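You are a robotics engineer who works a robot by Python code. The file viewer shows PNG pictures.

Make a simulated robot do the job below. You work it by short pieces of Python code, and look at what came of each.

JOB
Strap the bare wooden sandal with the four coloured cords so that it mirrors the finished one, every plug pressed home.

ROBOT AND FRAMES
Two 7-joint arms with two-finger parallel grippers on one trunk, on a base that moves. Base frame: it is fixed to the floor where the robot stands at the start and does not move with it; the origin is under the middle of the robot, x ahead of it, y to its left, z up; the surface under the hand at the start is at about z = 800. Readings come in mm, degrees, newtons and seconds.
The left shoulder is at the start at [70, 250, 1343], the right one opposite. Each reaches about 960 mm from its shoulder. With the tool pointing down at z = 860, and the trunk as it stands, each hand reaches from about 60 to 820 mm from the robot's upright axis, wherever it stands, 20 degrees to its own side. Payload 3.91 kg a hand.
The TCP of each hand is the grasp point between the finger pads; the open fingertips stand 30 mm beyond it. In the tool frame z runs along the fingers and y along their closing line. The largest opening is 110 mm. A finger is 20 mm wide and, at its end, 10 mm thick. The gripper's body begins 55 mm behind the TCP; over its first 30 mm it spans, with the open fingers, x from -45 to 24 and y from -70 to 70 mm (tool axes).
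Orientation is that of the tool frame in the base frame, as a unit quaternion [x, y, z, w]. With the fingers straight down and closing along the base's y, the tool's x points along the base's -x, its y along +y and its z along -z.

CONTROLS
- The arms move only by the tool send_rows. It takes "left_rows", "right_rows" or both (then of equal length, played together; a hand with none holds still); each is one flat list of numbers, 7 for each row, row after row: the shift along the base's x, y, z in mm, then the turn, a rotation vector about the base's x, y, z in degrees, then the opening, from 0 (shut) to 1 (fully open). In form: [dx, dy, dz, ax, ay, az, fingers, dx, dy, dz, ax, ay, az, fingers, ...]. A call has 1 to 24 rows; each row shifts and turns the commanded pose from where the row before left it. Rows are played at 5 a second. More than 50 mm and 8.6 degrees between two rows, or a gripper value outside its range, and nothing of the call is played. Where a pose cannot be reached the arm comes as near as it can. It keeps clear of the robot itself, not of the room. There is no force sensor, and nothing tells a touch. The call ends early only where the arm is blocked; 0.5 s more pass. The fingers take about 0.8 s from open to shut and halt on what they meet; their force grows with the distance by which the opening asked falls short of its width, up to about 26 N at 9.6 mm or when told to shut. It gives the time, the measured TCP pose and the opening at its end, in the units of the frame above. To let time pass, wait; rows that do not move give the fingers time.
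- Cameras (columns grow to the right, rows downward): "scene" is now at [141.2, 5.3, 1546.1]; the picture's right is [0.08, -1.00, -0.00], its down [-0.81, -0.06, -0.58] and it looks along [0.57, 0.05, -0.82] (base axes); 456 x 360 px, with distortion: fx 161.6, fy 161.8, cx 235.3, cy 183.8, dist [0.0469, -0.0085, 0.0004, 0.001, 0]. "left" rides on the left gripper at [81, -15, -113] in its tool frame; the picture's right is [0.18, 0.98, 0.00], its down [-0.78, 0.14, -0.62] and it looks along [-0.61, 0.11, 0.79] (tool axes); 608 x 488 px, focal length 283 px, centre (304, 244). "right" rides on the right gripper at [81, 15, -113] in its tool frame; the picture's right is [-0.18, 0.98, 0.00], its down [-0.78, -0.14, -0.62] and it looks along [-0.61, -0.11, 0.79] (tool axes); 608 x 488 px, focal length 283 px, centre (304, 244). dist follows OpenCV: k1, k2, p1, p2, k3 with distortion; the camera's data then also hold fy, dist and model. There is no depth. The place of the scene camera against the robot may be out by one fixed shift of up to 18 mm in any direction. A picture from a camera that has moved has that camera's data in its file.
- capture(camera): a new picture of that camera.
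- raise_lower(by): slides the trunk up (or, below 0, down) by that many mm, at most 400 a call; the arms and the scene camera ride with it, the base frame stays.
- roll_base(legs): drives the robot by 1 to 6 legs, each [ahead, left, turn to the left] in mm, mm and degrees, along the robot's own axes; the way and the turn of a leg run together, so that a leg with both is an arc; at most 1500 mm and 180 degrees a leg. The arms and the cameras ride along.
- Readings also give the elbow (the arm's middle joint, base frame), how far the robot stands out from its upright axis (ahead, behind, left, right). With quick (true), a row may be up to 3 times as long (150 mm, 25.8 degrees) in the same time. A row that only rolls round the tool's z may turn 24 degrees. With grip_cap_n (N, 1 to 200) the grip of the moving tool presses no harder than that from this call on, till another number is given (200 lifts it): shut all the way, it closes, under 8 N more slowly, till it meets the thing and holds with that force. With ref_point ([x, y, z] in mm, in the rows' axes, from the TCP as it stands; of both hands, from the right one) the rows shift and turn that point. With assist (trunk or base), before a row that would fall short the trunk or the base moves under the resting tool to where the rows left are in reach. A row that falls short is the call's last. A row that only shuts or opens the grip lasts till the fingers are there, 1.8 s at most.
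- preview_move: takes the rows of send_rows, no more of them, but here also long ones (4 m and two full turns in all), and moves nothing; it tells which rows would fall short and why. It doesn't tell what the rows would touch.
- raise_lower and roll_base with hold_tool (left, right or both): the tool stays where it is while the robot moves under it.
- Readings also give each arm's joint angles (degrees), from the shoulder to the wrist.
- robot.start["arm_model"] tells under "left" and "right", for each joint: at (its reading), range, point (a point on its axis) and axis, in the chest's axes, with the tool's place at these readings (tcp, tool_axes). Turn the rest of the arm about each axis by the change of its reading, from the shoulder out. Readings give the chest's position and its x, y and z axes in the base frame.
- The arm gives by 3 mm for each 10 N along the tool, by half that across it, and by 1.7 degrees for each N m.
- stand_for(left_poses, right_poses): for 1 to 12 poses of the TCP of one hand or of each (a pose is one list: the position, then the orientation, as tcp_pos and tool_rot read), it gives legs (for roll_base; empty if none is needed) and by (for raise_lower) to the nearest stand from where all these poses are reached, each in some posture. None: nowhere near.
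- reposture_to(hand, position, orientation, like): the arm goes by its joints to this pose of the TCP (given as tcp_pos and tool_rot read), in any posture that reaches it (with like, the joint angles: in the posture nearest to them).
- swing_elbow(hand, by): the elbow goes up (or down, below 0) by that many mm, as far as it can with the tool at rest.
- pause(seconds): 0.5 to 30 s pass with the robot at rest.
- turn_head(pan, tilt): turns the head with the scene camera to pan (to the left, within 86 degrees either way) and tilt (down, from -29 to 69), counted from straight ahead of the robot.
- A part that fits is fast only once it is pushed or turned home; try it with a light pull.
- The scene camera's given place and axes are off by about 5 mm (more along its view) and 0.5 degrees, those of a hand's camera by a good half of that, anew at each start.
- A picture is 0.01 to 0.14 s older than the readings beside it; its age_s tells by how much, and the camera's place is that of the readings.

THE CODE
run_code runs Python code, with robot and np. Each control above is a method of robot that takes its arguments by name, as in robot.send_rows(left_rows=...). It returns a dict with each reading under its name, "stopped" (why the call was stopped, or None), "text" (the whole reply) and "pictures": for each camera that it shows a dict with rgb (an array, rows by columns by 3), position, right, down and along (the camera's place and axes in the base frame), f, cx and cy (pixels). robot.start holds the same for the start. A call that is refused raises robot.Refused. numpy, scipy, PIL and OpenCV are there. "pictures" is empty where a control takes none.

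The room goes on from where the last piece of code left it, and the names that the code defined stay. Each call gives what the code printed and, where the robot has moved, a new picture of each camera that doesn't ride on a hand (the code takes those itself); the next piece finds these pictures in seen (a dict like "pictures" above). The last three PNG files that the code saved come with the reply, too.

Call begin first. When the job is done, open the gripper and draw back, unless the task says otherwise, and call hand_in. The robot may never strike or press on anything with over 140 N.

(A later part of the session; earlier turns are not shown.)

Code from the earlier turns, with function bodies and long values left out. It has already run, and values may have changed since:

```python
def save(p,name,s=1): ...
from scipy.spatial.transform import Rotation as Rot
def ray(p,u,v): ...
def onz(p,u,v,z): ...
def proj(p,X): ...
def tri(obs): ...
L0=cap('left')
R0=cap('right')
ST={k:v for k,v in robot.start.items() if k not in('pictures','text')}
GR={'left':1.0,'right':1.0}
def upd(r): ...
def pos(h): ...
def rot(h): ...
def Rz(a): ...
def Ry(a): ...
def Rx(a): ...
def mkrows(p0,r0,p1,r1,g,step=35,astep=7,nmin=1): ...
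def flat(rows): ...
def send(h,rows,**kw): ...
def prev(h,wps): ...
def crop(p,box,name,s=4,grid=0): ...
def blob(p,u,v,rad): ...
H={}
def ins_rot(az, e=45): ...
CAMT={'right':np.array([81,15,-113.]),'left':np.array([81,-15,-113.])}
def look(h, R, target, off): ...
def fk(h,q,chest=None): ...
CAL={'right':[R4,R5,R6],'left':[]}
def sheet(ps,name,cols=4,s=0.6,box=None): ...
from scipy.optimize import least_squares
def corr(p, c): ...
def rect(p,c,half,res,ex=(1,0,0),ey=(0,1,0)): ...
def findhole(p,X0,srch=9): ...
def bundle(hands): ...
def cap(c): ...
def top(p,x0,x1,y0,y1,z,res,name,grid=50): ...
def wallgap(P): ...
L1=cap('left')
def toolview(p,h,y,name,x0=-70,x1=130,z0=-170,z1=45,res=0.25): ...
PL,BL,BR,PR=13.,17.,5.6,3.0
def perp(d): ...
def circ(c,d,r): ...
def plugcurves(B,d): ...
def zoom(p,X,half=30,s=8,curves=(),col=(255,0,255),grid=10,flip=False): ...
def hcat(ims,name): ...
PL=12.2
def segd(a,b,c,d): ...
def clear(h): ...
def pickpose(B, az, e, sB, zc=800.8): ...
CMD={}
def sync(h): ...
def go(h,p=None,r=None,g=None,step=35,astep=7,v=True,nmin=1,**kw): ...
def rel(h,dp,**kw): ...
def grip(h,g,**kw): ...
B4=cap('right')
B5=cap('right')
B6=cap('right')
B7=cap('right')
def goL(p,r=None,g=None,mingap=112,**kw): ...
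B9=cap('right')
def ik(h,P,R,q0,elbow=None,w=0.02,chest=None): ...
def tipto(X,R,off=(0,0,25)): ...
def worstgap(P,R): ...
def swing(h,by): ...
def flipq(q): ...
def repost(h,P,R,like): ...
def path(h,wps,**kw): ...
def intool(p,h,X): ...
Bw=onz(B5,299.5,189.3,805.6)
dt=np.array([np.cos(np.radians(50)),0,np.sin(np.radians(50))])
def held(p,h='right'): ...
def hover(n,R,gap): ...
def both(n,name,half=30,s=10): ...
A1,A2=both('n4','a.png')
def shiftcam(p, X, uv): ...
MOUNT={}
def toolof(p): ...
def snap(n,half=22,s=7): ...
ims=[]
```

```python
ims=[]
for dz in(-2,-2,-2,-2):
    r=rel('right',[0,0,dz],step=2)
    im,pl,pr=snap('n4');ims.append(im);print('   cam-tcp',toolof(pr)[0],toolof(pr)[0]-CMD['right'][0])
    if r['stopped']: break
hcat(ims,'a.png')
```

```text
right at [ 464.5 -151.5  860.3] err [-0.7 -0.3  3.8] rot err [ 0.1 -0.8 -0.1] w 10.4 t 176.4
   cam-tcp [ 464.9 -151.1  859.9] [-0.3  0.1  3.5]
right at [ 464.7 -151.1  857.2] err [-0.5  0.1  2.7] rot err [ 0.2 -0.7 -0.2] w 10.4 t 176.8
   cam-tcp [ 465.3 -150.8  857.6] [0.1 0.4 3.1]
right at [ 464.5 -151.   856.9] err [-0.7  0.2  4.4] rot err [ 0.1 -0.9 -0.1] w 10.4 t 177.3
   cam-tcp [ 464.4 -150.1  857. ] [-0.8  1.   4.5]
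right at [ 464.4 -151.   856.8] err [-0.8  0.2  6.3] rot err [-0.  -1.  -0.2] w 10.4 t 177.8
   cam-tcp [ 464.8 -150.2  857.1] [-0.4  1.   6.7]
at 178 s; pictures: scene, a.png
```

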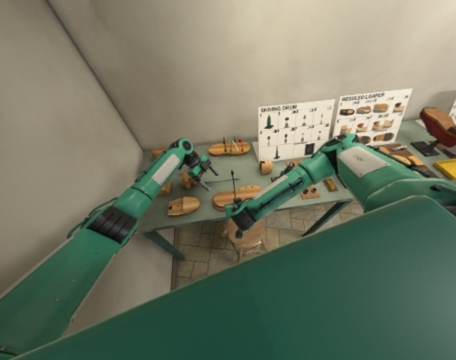

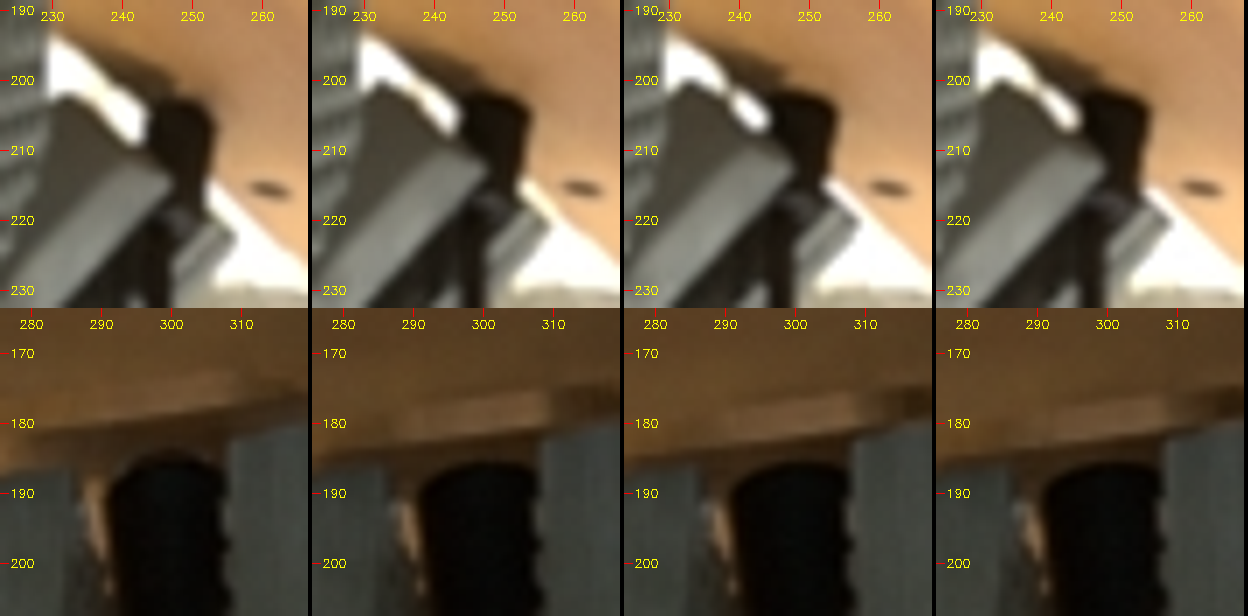

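```python
ims=[]
for dz in(6,3.5):
    r=rel('right',[0,0,dz],step=2)
    im,pl,pr=snap('n4');ims.append(im);print('   cam-tcp',toolof(pr)[0],toolof(pr)[0]-CMD['right'][0])
rel('right',[0,0,-3],step=2)
hcat(ims,'a.png')
```

```text
right at [ 464.8 -151.1  857.1] err [-0.4  0.1  0.6] rot err [ 0.1 -0.5 -0.1] w 10.4 t 178.6
   cam-tcp [ 465.3 -151.8  857.9] [ 0.1 -0.6  1.4]
right at [ 466.7 -151.8  859.6] err [ 1.5 -0.6 -0.4] rot err [ 0.2  0.1 -0.1] w 10.4 t 179.3
   cam-tcp [ 465.1 -151.   859.5] [-0.1  0.2 -0.5]
right at [ 465.5 -152.   858.1] err [ 0.3 -0.8  1.1] rot err [ 0.2 -0.2 -0.1] w 10.4 t 180.4
at 180 s; pictures: scene, a.png
```

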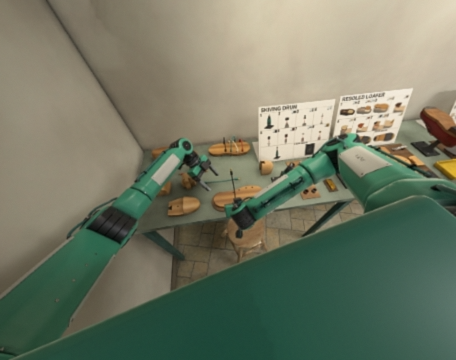

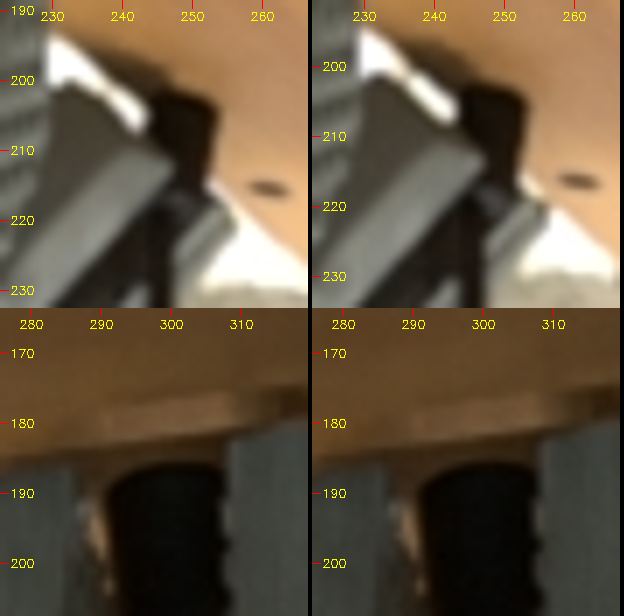

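```python
grip('right',0.2)
R=CMD['right'][1]
rel('right',R.apply([0,0,-25]),step=8)
A3=cap('right');A4=cap('left')
up=np.array([0,0,1.])
hcat([zoom(A3,H['n4']+[0,0,8],30,10,plugcurves(H['n4'],-up)[:2]),zoom(A4,H['n4']+[0,0,8],30,10,plugcurves(H['n4'],-up)[:2])],'a.png')
go('right',[400,-150,960],ins_rot(170,35),g=0.8)
A5=cap('right');save(A5,'b.png',2)
goL([660,-50,980],ins_rot(60,40))
A6=cap('left');save(A6,'c.png',2)
```

```text
right at [ 465.8 -153.   857.1] err [ 0.6 -1.8  0.1] rot err [ 0.3 -0.2 -0. ] w 21.8 t 180.9
right at [ 449.1 -148.7  876.6] err [-0.3 -0.3  0.5] rot err [ 0.3 -0.2 -0. ] w 21.8 t 182.1
right at [ 399.1 -149.9  961.5] err [-0.9  0.1  1.5] rot err [ 0.1  0.1 -0.1] w 88.3 t 183.2
left at [659.7 -46.8 979. ] err [-0.3  3.2 -1. ] rot err [-0.1  0.5 -0.3] w 87.7 t 185.4
  L elbow [398.2, 247.3, 1112.4] gap 151 [53.8, 2.0, -43.9, 47.7, 85.2, -91.7, -89.6]
at 185 s; pictures: scene, a.png, b.png, c.png
```

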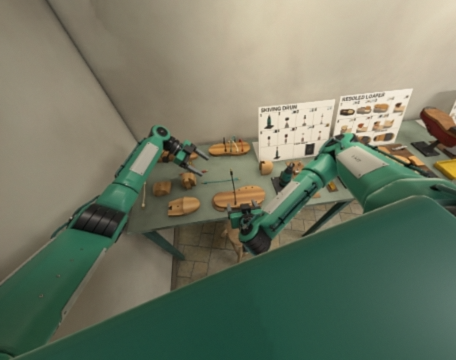

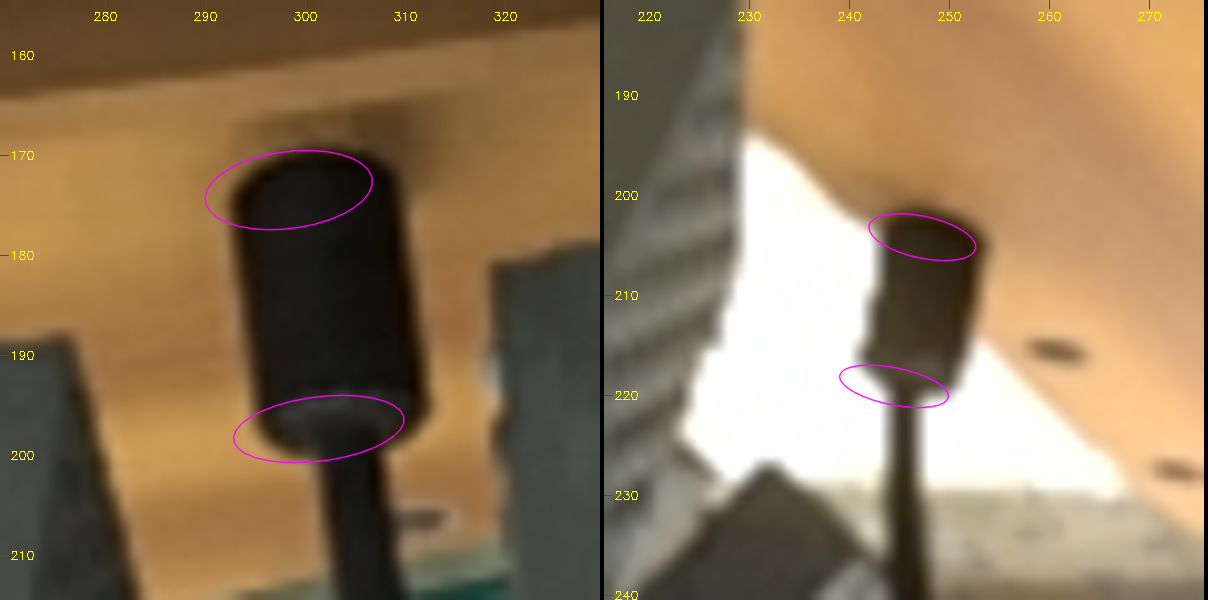

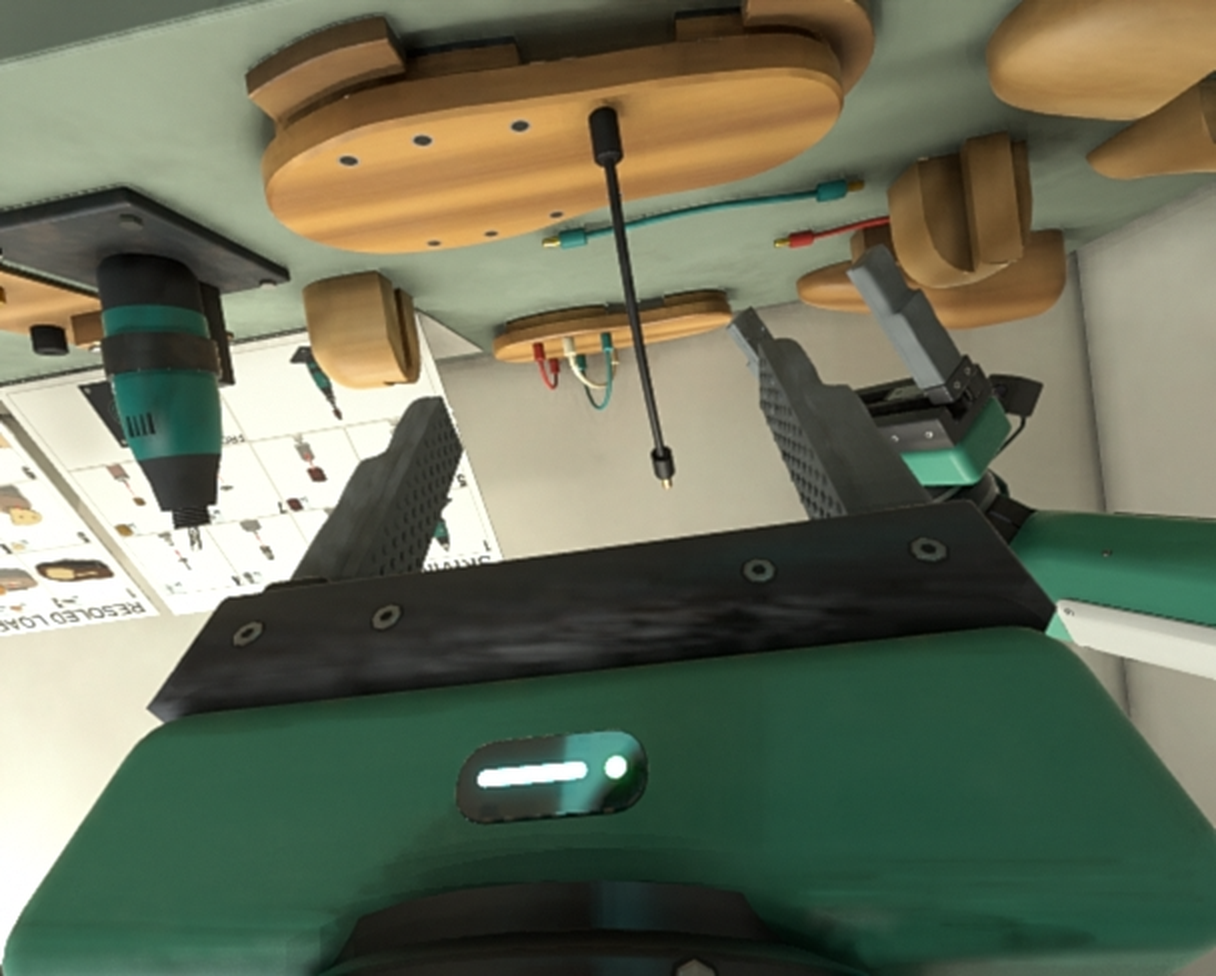

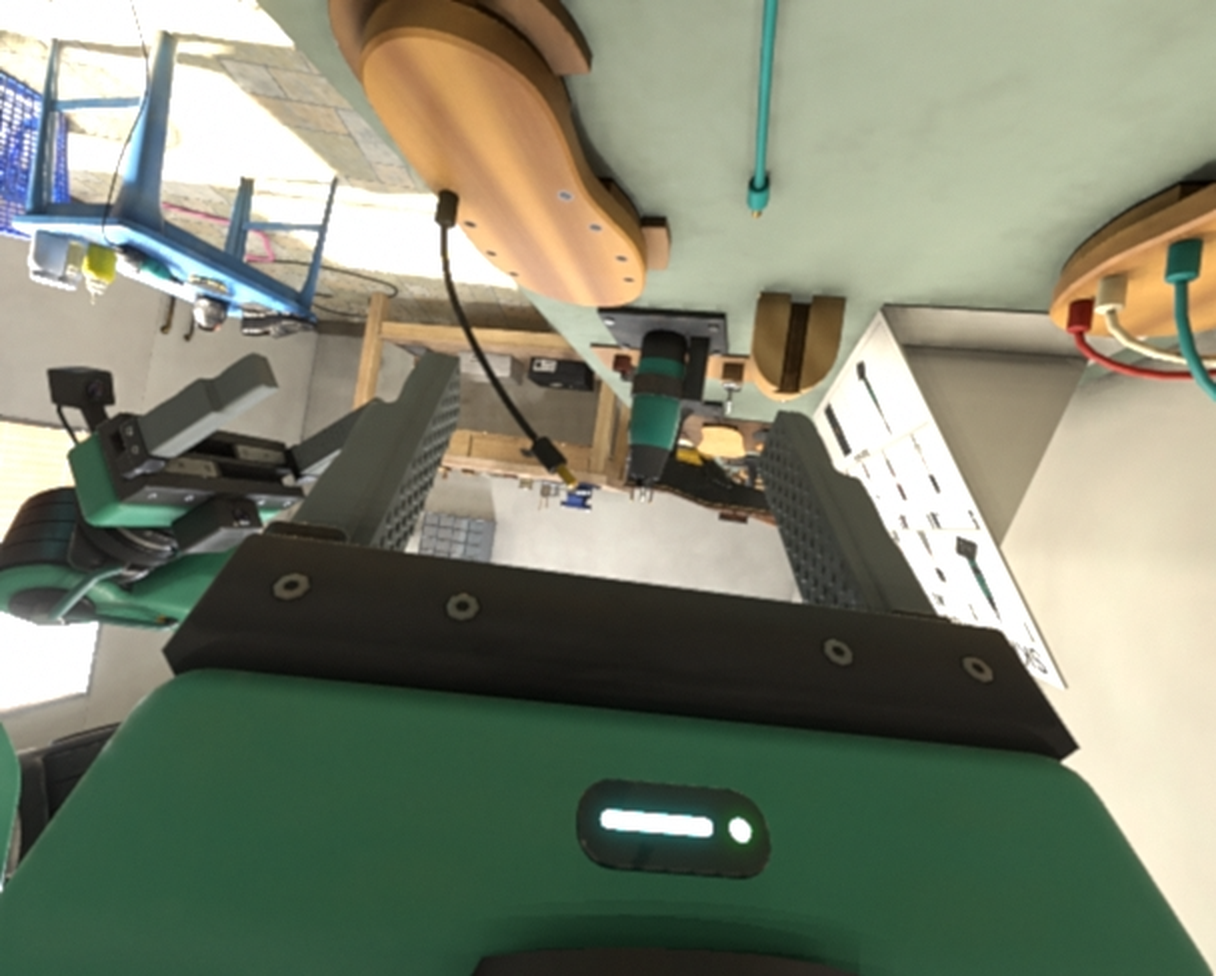

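```python
A5=cap('right');A6=cap('left')
hcat([zoom(A5,(332,233),20,15,grid=5),zoom(A6,(277,230),20,15,grid=5)],'a.png')
```

```text
at 185 s; pictures: a.png
```

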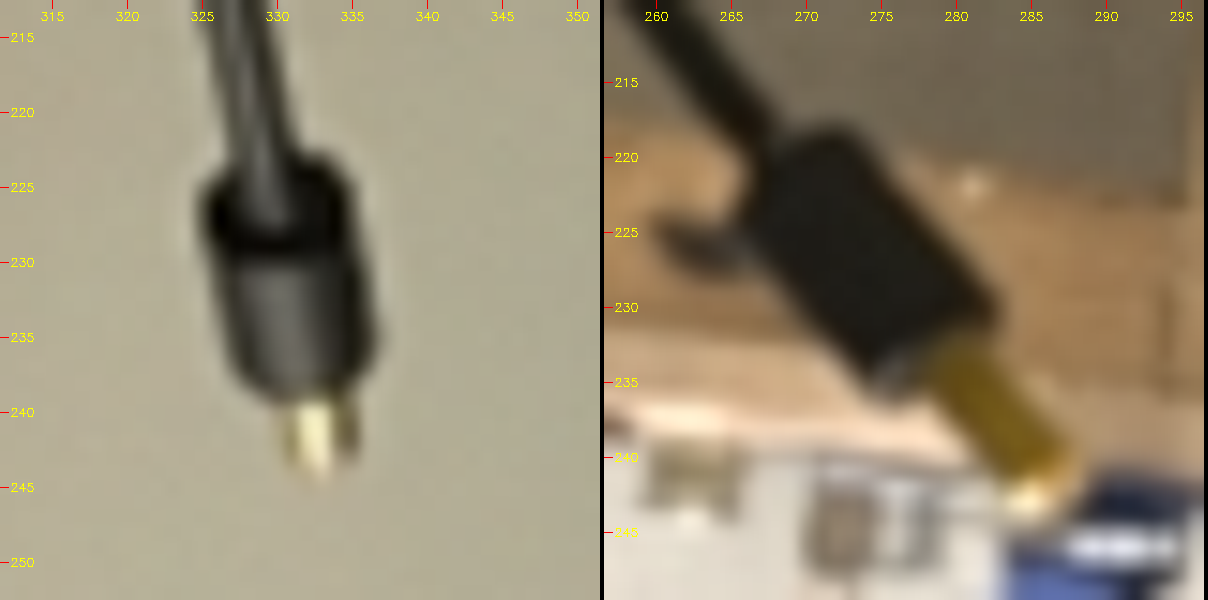

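```python
def dirv(az,el): az,el=np.radians([az,el]);return np.array([np.cos(el)*np.cos(az),np.cos(el)*np.sin(az),np.sin(el)])
def fitplug(obs,B0=None,az=-10,el=30):
    # obs: (picture, T, B, tip) pixel pairs, any may be None
    if B0 is None: B0=tri([(o[0],*[x for x in o[1:] if x][0]) for o in obs])[0]
    def res(x):
        d=dirv(x[3],x[4]);out=[]
        for p,T,B,tip in obs:
            for uv,s in((T,-BL),(B,0),(tip,PL)):
                if uv: out+=list(proj(p,x[:3]+s*d)-uv)
        return np.array(out)
    s=least_squares(res,np.r_[B0,az,el]);print('B',s.x[:3],'az,el',s.x[3:],'res',s.fun)
    return s.x[:3],s.x[3],s.x[4]
BL=16.5
Bf,azf,elf=fitplug([(A5,(330,226.3),(331.8,235.7),(333,242.5)),(A6,(269.3,221.8),(278.6,233.2),(286,242.3))])
print(Bf-H['n4'])
EI=45
def inhand(e,depth=3.0,gap=1.5):
    # plug axis lies 'depth' inside the finger corner C2... returns B in tool frame
    c,s=np.cos(np.radians(e)),np.sin(np.radians(e));d=np.array([c,0,s]);n=np.array([-s,0,c])
    return np.array([10,0,30.])+gap*d+depth*n,d
for e in(40,45,50):
    for dep in(0,3,6): print(e,dep,inhand(e,dep)[0],inhand(e,dep)[0]-BL*inhand(e,dep)[1])
Bt,dt=inhand(EI,4)
Rg=ins_rot(azf,EI+90+elf);Pg=Bf-Rg.apply(Bt);print(Pg,Rg.apply(dt),dirv(azf,elf),'wrist',Pg+Rg.apply([0,0,-190]))
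q=np.array(ST['right_joint angles'])
q0=np.array([65,38,-110,120,0,-86,-70.])
print(ik('right',Pg,Rg,q0,np.array([340,-500,1150])))
```

```text
B [ 575.4 -165.4  970.9] az,el [-7.1 40.6] res [-0.2 -0.2 -0.  -0.   0.1 -0.2 -0.4 -0.2  0.1  0.4  0.2  0.3]
[ 89.5 -10.4 142.2]
40 0 [11.1  0.  31. ] [-1.5  0.  20.4]
40 3 [ 9.2  0.  33.3] [-3.4  0.  22.7]
40 6 [ 7.3  0.  35.6] [-5.3  0.  25. ]
45 0 [11.1  0.  31.1] [-0.6  0.  19.4]
45 3 [ 8.9  0.  33.2] [-2.7  0.  21.5]
45 6 [ 6.8  0.  35.3] [-4.8  0.  23.6]
50 0 [11.   0.  31.1] [ 0.4  0.  18.5]
50 3 [ 8.7  0.  33.1] [-1.9  0.  20.4]
50 6 [ 6.4  0.  35. ] [-4.2  0.  22.4]
[ 541.2 -161.1  965.4] [ 0.8 -0.1  0.7] [ 0.8 -0.1  0.7] wrist [ 353.2 -137.7  980.1]
(array([  54.9,   36.4, -110.3,  110.9,  -38.1,  -94.5,  -66. ]), 0.0, array([ 337.8, -471.4, 1140.2]))
at 185 s; pictures: none, as the robot has not moved
```

```python
Bt,dt=inhand(EI,2,2)
Pg=Bf-Rg.apply(Bt)
Rh=Rg*Rz(180)
P0=Pg+Rg.apply([0,0,-110])
path('right',[(P0,Rh)])
def roll(h,a):
    n=int(np.ceil(abs(a)/15));P,R=CMD[h];ax=R.apply([0,0,1.])
    r=send(h,[[0,0,0]+list(ax*a/n)+[GR[h]] for i in range(n)]);CMD[h]=(P,R*Rz(a))
    if r['stopped'] or 'short' in r['text']: sync(h);raise RuntimeError(r['text'])
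    print('rolled',ST[h+'_joint angles'],pos(h)-P)
GR['right']=0.36
roll('right',-180)
path('right',[(Pg+Rg.apply([0,0,-25]),Rg)],step=20)
def fingers(p,h='right',w=None):
    P,R=CMD[h];w=ST[h+'_gripper_width'] if w is None else w
    return [P+R.apply([[-10,s*w/2,0],[-10,s*w/2,30],[10,s*w/2,30],[10,s*w/2,0]]) for s in(1,-1)]
A7=cap('right');A8=cap('left')
hcat([zoom(p,Bf,40,7,plugcurves(Bf,dirv(azf,elf))+fingers(p)) for p in(A7,A8)],'a.png')
```

```text
right at [ 434.3 -146.8  973. ] err [1.  0.9 1. ] rot err [ 0.1  0.2 -0. ] w 88.3 t 186.9
   {'elbow': array([ 328., -460., 1116.]), 'wrist': array([ 241., -122.,  989.]), 'drill_fore': 233, 'drill_hand': 305, 'wall': 859, 'q': [51.0, 34.2, -118.2, 122.1, -45.2, -110.8, 110.6]}
rolled [36.9, 38.4, -102.2, 122.0, -54.0, -101.0, -78.0] [-0.2 -1.3  0.1]
right at [ 518.2 -158.2  965. ] err [ 0.8 -0.  -0.4] rot err [ 0.4  0.1 -0.2] w 39.4 t 191.1
   {'elbow': array([ 282., -484., 1092.]), 'wrist': array([ 325., -133.,  982.]), 'drill_fore': 242, 'drill_hand': 282, 'wall': 891, 'q': [41.3, 38.7, -96.7, 114.0, -46.9, -91.0, -74.5]}
at 191 s; pictures: scene, a.png
```

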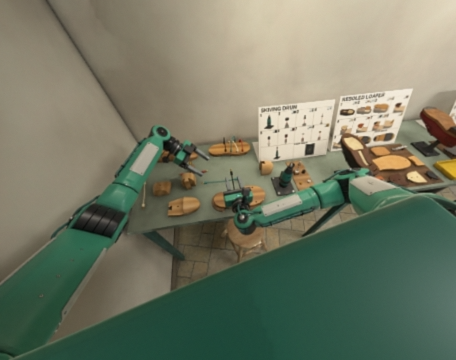

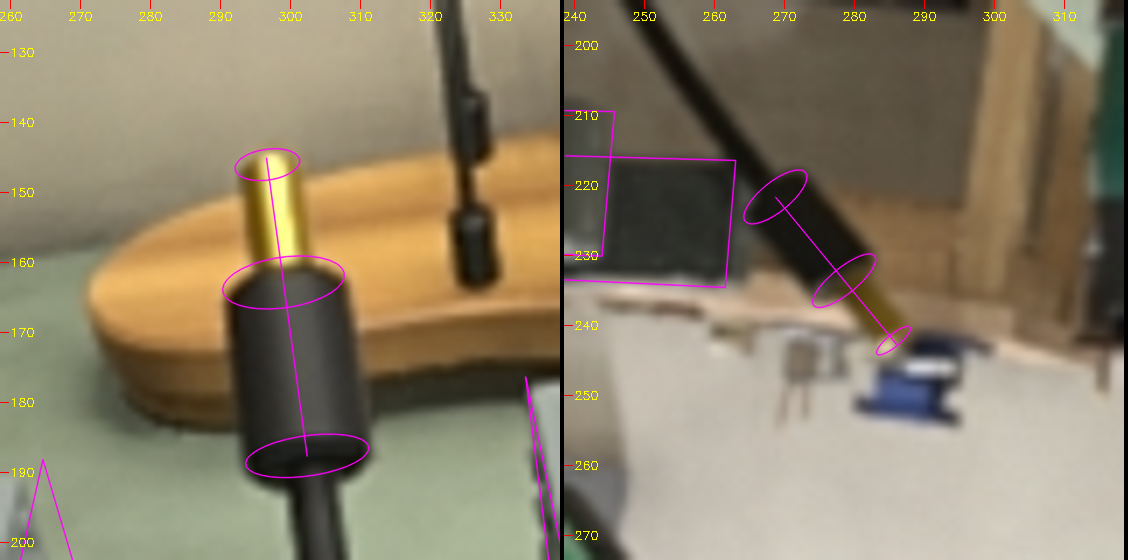

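```python
go('right',Pg,Rg,step=8)
grip('right',0.16);grip('right',0)
def heldc(h='right'): P,R=CMD[h];return plugcurves(P+R.apply(Bt),R.apply(dt))
def heldp(p): P,R=toolof(p);return plugcurves(P+R.apply(Bt),R.apply(dt))
A7=cap('right');A8=cap('left')
hcat([zoom(A7,Bf,30,10,heldp(A7)),zoom(A8,Bf,30,10,heldc()+fingers(A8))],'a.png')
```

```text
right at [ 542.9 -162.3  964.5] err [ 0.8 -1.   1. ] rot err [ 0.4 -0.1 -0. ] w 39.4 t 192.2
right at [ 543.  -162.5  964.5] err [ 0.9 -1.2  1. ] rot err [-0.   0.3 -0.1] w 17.6 t 192.8
right at [ 542.5 -162.1  964.4] err [ 0.4 -0.8  0.9] rot err [-0.   0.3 -0.3] w 10.6 t 193.7
at 194 s; pictures: scene, a.png
```

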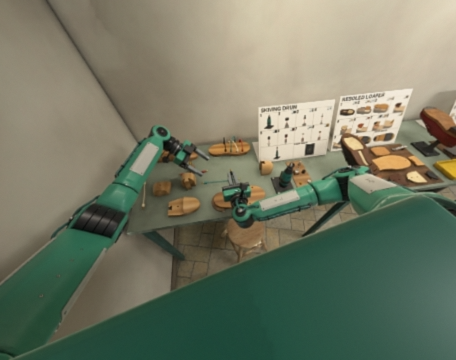

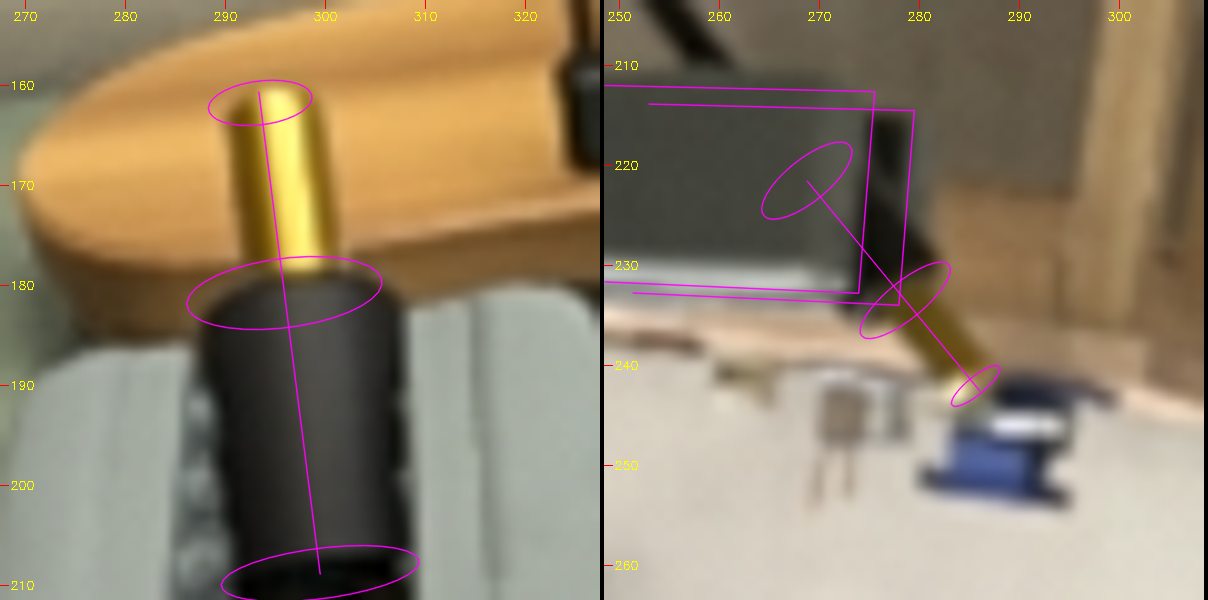

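```python
LO3=(np.array([655,0,950.]),ins_rot(62,50));print(worstgap(*LO3))
goL(*LO3,g=0.7)
def arcpath(n0,n1,L,gap=6,az1=None,N=8):
    P0,R0_=CMD['right'];d0=R0_.apply(dt);T0=P0+R0_.apply(Bt)-BL*d0
    base=H[n0]+[0,0,BL];v=H[n1]-H[n0];azv=np.degrees(np.arctan2(v[1],v[0]));u=dirv(azv,0)
    R1=ins_rot(azv if az1 is None else az1,EI);T1=H[n1]+[0,0,gap+PL+BL]
    th0=np.arccos(d0[2]);arc=lambda th:base+L/th*((1-np.cos(th))*u+np.sin(th)*np.array([0,0,1.]))
    rv=(R1*R0_.inv()).as_rotvec();out=[]
    for s in np.linspace(0,1,N+1)[1:]:
        th=th0+(np.pi-th0)*s;R=Rot.from_rotvec(rv*s)*R0_
        T=arc(th)+(T0-arc(th0))*(1-s)+(T1-arc(np.pi))*s+np.array([0,0,10*np.sin(np.pi*s**2)])
        out.append((T+BL*R.apply(dt)-R.apply(Bt),R))
        print('  T',T-base,'chord',round(np.linalg.norm(T-base)),'tip z',round((T+(BL+PL)*R.apply(dt))[2]),'d',R.apply(dt)*100)
    return out
wp=arcpath('n4','f4',143)
path('right',wp[:4],step=20,astep=6)
A8=cap('left');save(A8,'a.png',1.5)
path('right',wp[4:],step=20,astep=6)
A9=cap('left');save(A9,'b.png',1.5)
```

```text
(702, 61)
Traceback (most recent call last):
  File "code42", line 3, in <module>
    goL(*LO3,g=0.7)
    ~~~^^^^^^^^^^^^
  File "code22", line 13, in goL
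    if g1<mingap and g1<g0-1: raise RuntimeError(('elbow near wall',ST['left_elbow'],g1))
                              ^^^^^^^^^^^^^^^^^^^^^^^^^^^^^^^^^^^^^^^^^^^^^^^^^^^^^^^^^^^
RuntimeError: ('elbow near wall', [391.6, 289.4, 1100.2], 110.770848)
at 195 s; pictures: scene
```

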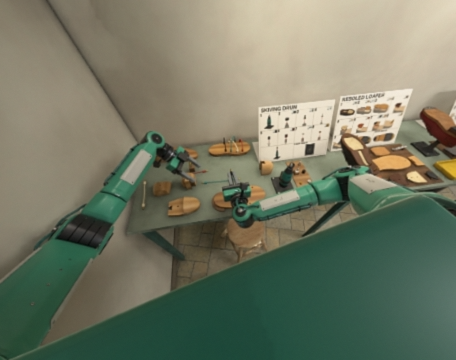

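```python
swing('left',-25)
print(CMD['left'][0])
def arcpath(n0,n1,L,gap=6,az1=None,N=8):
    P0,R0_=CMD['right'];d0=R0_.apply(dt);T0=P0+R0_.apply(Bt)-BL*d0
    base=H[n0]+[0,0,BL];v=H[n1]-H[n0];azv=np.degrees(np.arctan2(v[1],v[0]));u=dirv(azv,0)
    R1=ins_rot(azv if az1 is None else az1,EI);T1=H[n1]+[0,0,gap+PL+BL]
    th0=np.arccos(d0[2]);arc=lambda th:base+L/th*((1-np.cos(th))*u+np.sin(th)*np.array([0,0,1.]))
    rv=(R1*R0_.inv()).as_rotvec();out=[]
    for s in np.linspace(0,1,N+1)[1:]:
        th=th0+(np.pi-th0)*s;R=Rot.from_rotvec(rv*s)*R0_
        T=arc(th)+(T0-arc(th0))*(1-s)+(T1-arc(np.pi))*s+np.array([0,0,10*np.sin(np.pi*s**2)])
        out.append((T+BL*R.apply(dt)-R.apply(Bt),R))
        print('  T',T-base,'chord',round(np.linalg.norm(T-base)),'tip z',round((T+(BL+PL)*R.apply(dt))[2]),'d',R.apply(dt)*100)
    return out
wp=arcpath('n4','f4',143)
print(prev('right',wp))
path('right',wp[:4],step=20,astep=6)
A8=cap('left');save(A8,'a.png',1.5)
```

```text
swing left [374.7, 260.3, 1080.1] 142 [47.5, 3.2, -34.8, 55.7, 68.9, -96.0, -87.6] [0.3 1.8 0.8]
[655.8  -8.2 954.9]
  T [ 87.  -11.4 106.8] chord 138 tip z 964 d [ 90.4 -12.1  41.1]
  T [ 94.2 -13.4  97.2] chord 136 tip z 946 d [ 98.1 -13.6  13.8]
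  T [ 98.1 -14.8  86.6] chord 132 tip z 928 d [ 97.9 -14.  -14.6]
  T [ 98.6 -15.6  75.5] chord 125 tip z 909 d [ 89.9 -13.1 -41.8]
  T [ 95.5 -15.7  63.8] chord 116 tip z 890 d [ 74.6 -11.1 -65.7]
  T [ 89.1 -15.2  50.7] chord 104 tip z 872 d [ 53.3  -8.1 -84.2]
  T [ 79.6 -14.1  35.3] chord 88 tip z 853 d [ 27.8  -4.3 -96. ]
  T [ 67.4 -12.5  18.1] chord 71 tip z 835 d [   0.    0. -100.]
every row is in reach
right at [ 579.3 -171.5  942.7] err [ 0.6 -1.5  1.5] rot err [-0.1  0.2  0.1] w 10.6 t 200.1
   {'elbow': array([ 340., -490., 1163.]), 'wrist': array([ 509., -163., 1123.]), 'drill_fore': 217, 'drill_hand': 275, 'wall': 887, 'q': [56.5, 39.6, -80.4, 106.0, 42.5, -79.0, -103.1]}
at 200 s; pictures: scene, a.png
```

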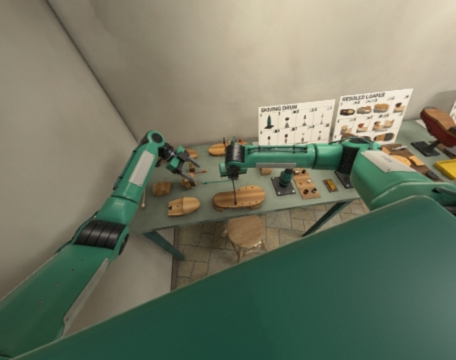

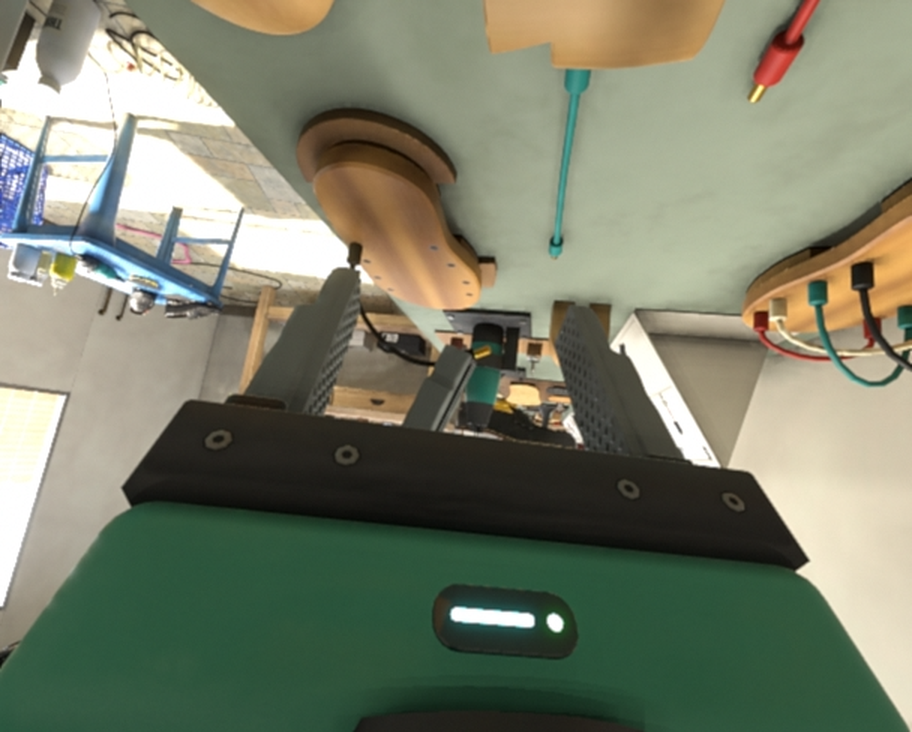

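```python
path('right',wp[4:],step=20,astep=6)
def check(n,name='a.png',half=22,s=14):
    global PLs,PRs
    PLs=cap('left');PRs=cap('right')
    hcat([zoom(p,H[n]+[0,0,10],half,s,grid=5) for p in(PLs,PRs)],name)
    P,R=CMD['right'];tip=P+R.apply(Bt+PL*dt);P2,R2=toolof(PRs);tip2=P2+R2.apply(Bt+PL*dt+[0,.8,0])
    print('hole px',proj(PLs,H[n]),proj(PRs,H[n]),'tip px',proj(PLs,tip),proj(PRs,tip2),'model tip',tip-H[n],tip2-H[n])
def tiprel(n,hl,tl,hr,tr):
    X,e=tri([(shiftcam(PLs,H[n],hl),*tl),(shiftcam(PRs,H[n],hr),*tr)])
    with np.printoptions(precision=2): print('tip-hole',X-H[n],e)
    return X-H[n]
check('f4');save(PLs,'b.png',1.5)
```

```text
right at [ 569.3 -169.4  878.5] err [0.2 1.  1.4] rot err [ 0.  -0.1  0.1] w 10.6 t 204.2
   {'elbow': array([ 392., -370., 1129.]), 'wrist': array([ 698., -194., 1016.]), 'drill_fore': 173, 'drill_hand': 274, 'wall': 760, 'q': [56.2, 20.1, -74.4, 53.3, 92.8, -107.0, -136.7]}
hole px [288.6 165.8] [293.9 148.6] tip px [287.9 170.3] [294.7 160.4] model tip [0. 0. 6.] [0.  0.4 7.2]
at 204 s; pictures: scene, a.png, b.png
```

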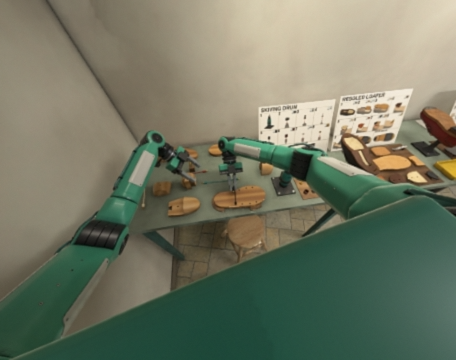

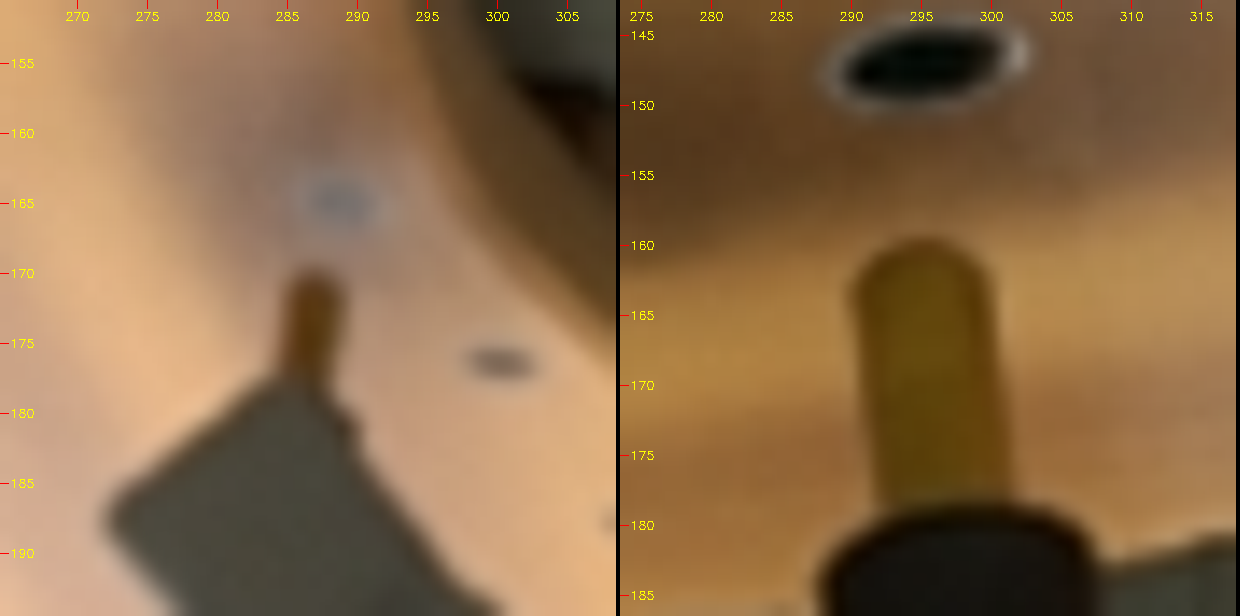

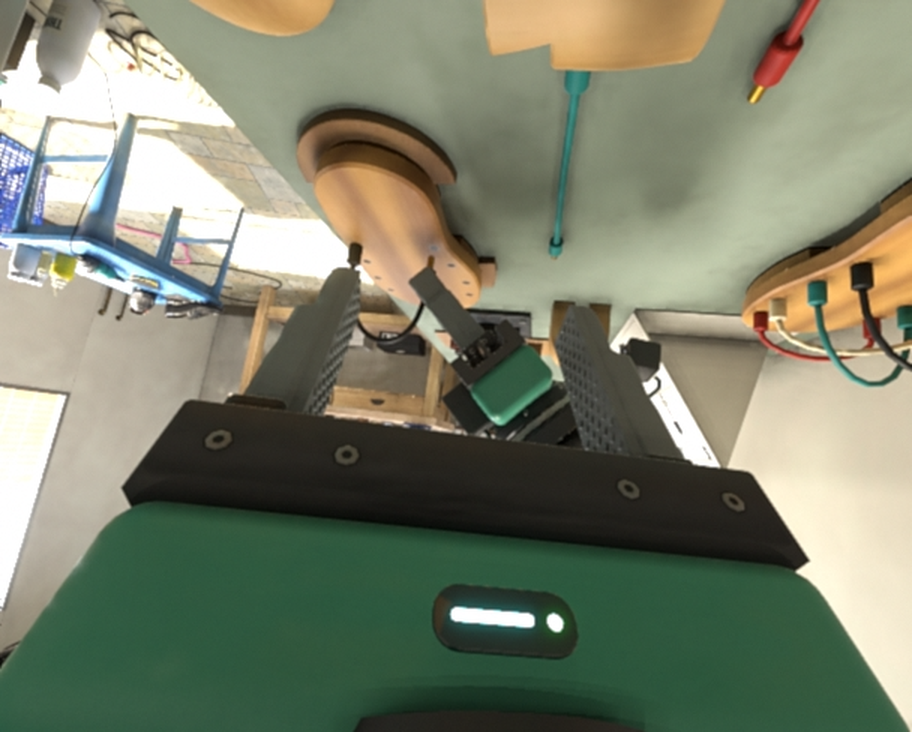

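```python
e=tiprel('f4',(288.6,165),(286.9,170.7),(295.3,147),(295.1,161.4))
def snap(n,half=22,s=7):
    pl=cap('left');pr=cap('right')
    return np.vstack([zoom(pl,H[n]+[0,0,10],half,s,grid=10),zoom(pr,(297,178),half,s,grid=10)]),pl,pr
def press(n,steps,name='a.png'):
    ims=[]
    for dz in steps:
        r=rel('right',[0,0,dz],step=2,v=False)
        im,pl,pr=snap(n);ims.append(im);P,R=toolof(pr)
        print('dz',dz,'B-hole',P+R.apply(Bt)-H[n],'give',P-CMD['right'][0],pos('right')-CMD['right'][0],'w',ST['right_gripper_width'])
        if r['stopped']: break
    hcat(ims,name)
rel('right',[-e[0],-e[1],-(e[2]-2)],step=2)
press('f4',[0,-5,-4,-4])
```

```text
tip-hole [-0.44  1.36  8.24] [array([-0.,  0.]), array([-0. , -0.1])]
right at [ 569.5 -171.1  871.4] err [-0.   0.7  0.5] rot err [-0.1  0.1  0.1] w 10.6 t 205.4
dz 0 B-hole [-2.  -0.6 11.6] give [-2.4  0.8 -0.3] [-0.   0.6  0.5] w 10.6
dz -5 B-hole [0.2 0.9 7.7] give [-0.2  2.2  0.7] [0.9 0.3 1.8] w 10.6
dz -4 B-hole [-1.7  1.3  4.4] give [-2.2  2.7  1.4] [0.3 1.8 2.8] w 10.6
dz -4 B-hole [-0.8  0.9  2.4] give [-0.9  2.3  3.3] [0.5 1.5 4.1] w 10.6
at 208 s; pictures: scene, a.png
```

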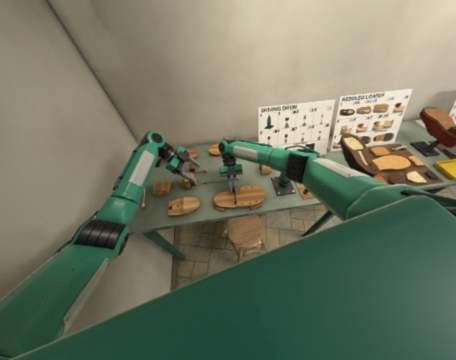

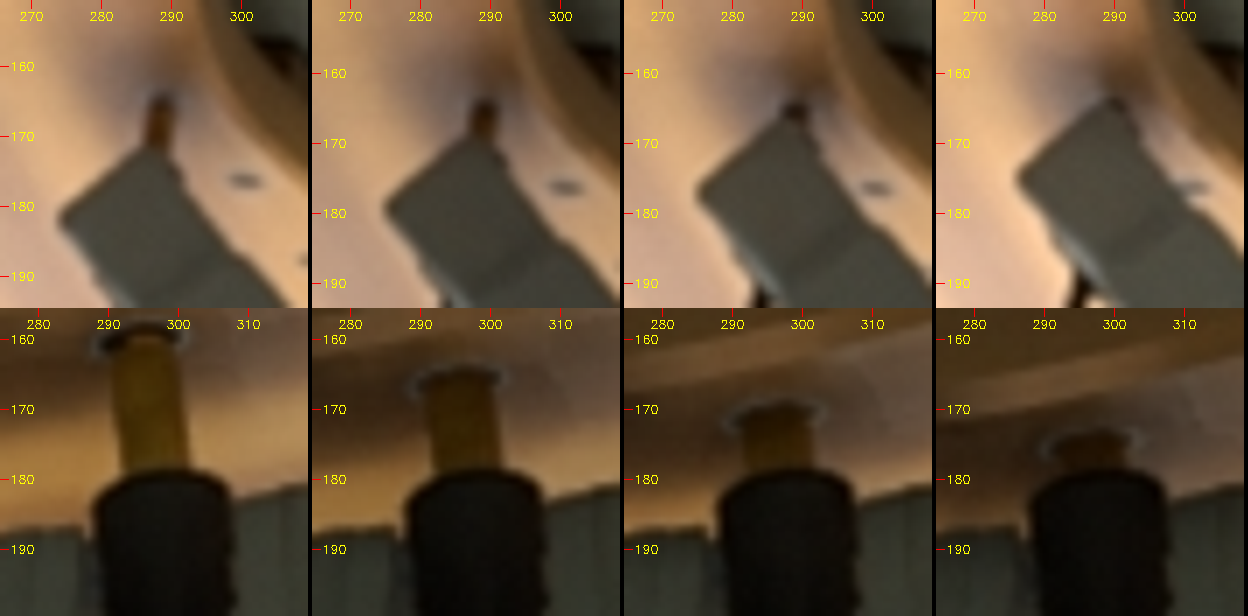

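```python
rel('right',[0,0.8,0],v=False)
press('f4',[-3,-2,-2,-2])
```

```text
dz -3 B-hole [-0.6  1.2 -1. ] give [-0.9  1.8  3. ] [1.2 0.4 3.9] w 10.6
dz -2 B-hole [-1.4  1.  -1.4] give [-1.6  1.6  4.5] [1.3 0.5 5.4] w 10.6
dz -2 B-hole [-0.4  0.4 -1. ] give [-0.5  1.   6.8] [ 1.9 -0.   6.4] w 10.6
dz -2 B-hole [ 0.5  1.9 -0.1] give [0.4 2.4 9.8] [ 2.  -0.   8.3] w 10.6
at 210 s; pictures: scene, a.png
```

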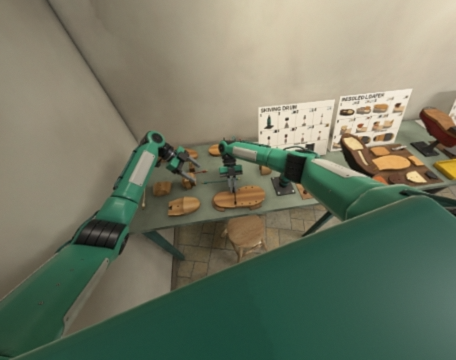

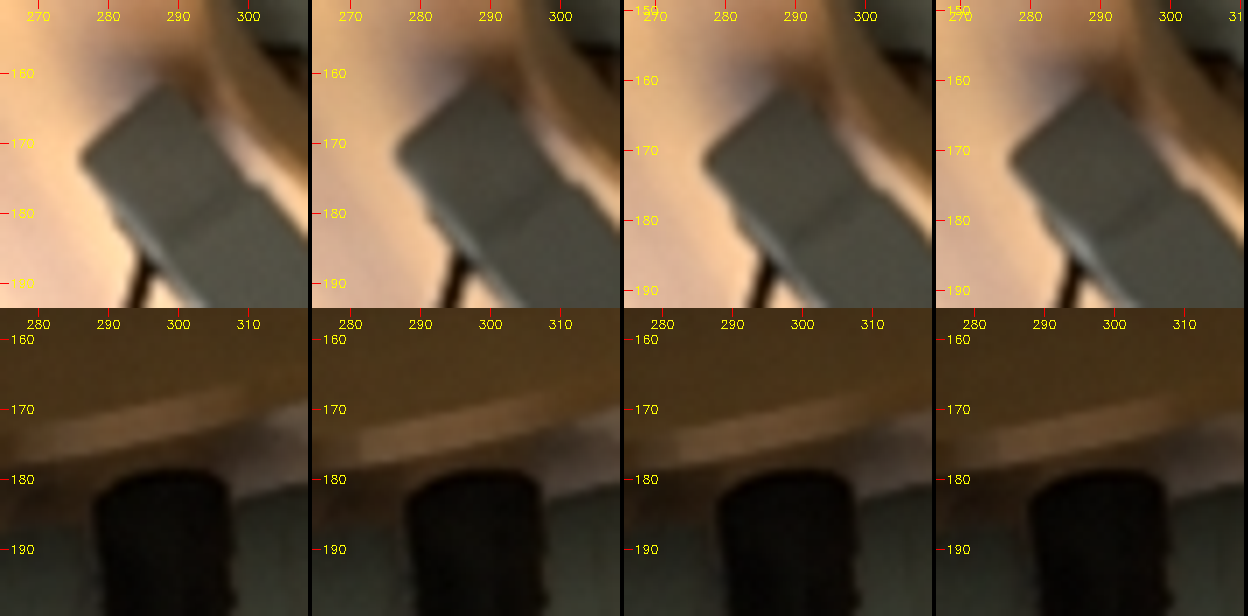

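```python
def release(n,up_,name='a.png',back=25):
    rel('right',[0,0,up_],step=3)
    grip('right',0.19,v=False)
    rel('right',CMD['right'][1].apply([0,0,-back]),step=8)
    pr=cap('right');pl=cap('left')
    hcat([zoom(p,H[n]+[0,0,8],30,10,plugcurves(H[n],-up)[:2]) for p in(pr,pl)],name);return pr,pl
pr,pl=release('f4',7.5)
save(pl,'b.png',1.5)
save(L1,'c.png',2)
```

```text
right at [ 571.2 -171.   857.4] err [ 1.7 -0.   1. ] rot err [-0.1  0.3  0. ] w 10.6 t 211.0
right at [ 587.6 -173.3  873.8] err [ 0.7  0.9 -0.3] rot err [0.  0.2 0.1] w 20.9 t 213.0
at 213 s; pictures: scene, a.png, b.png, c.png
```

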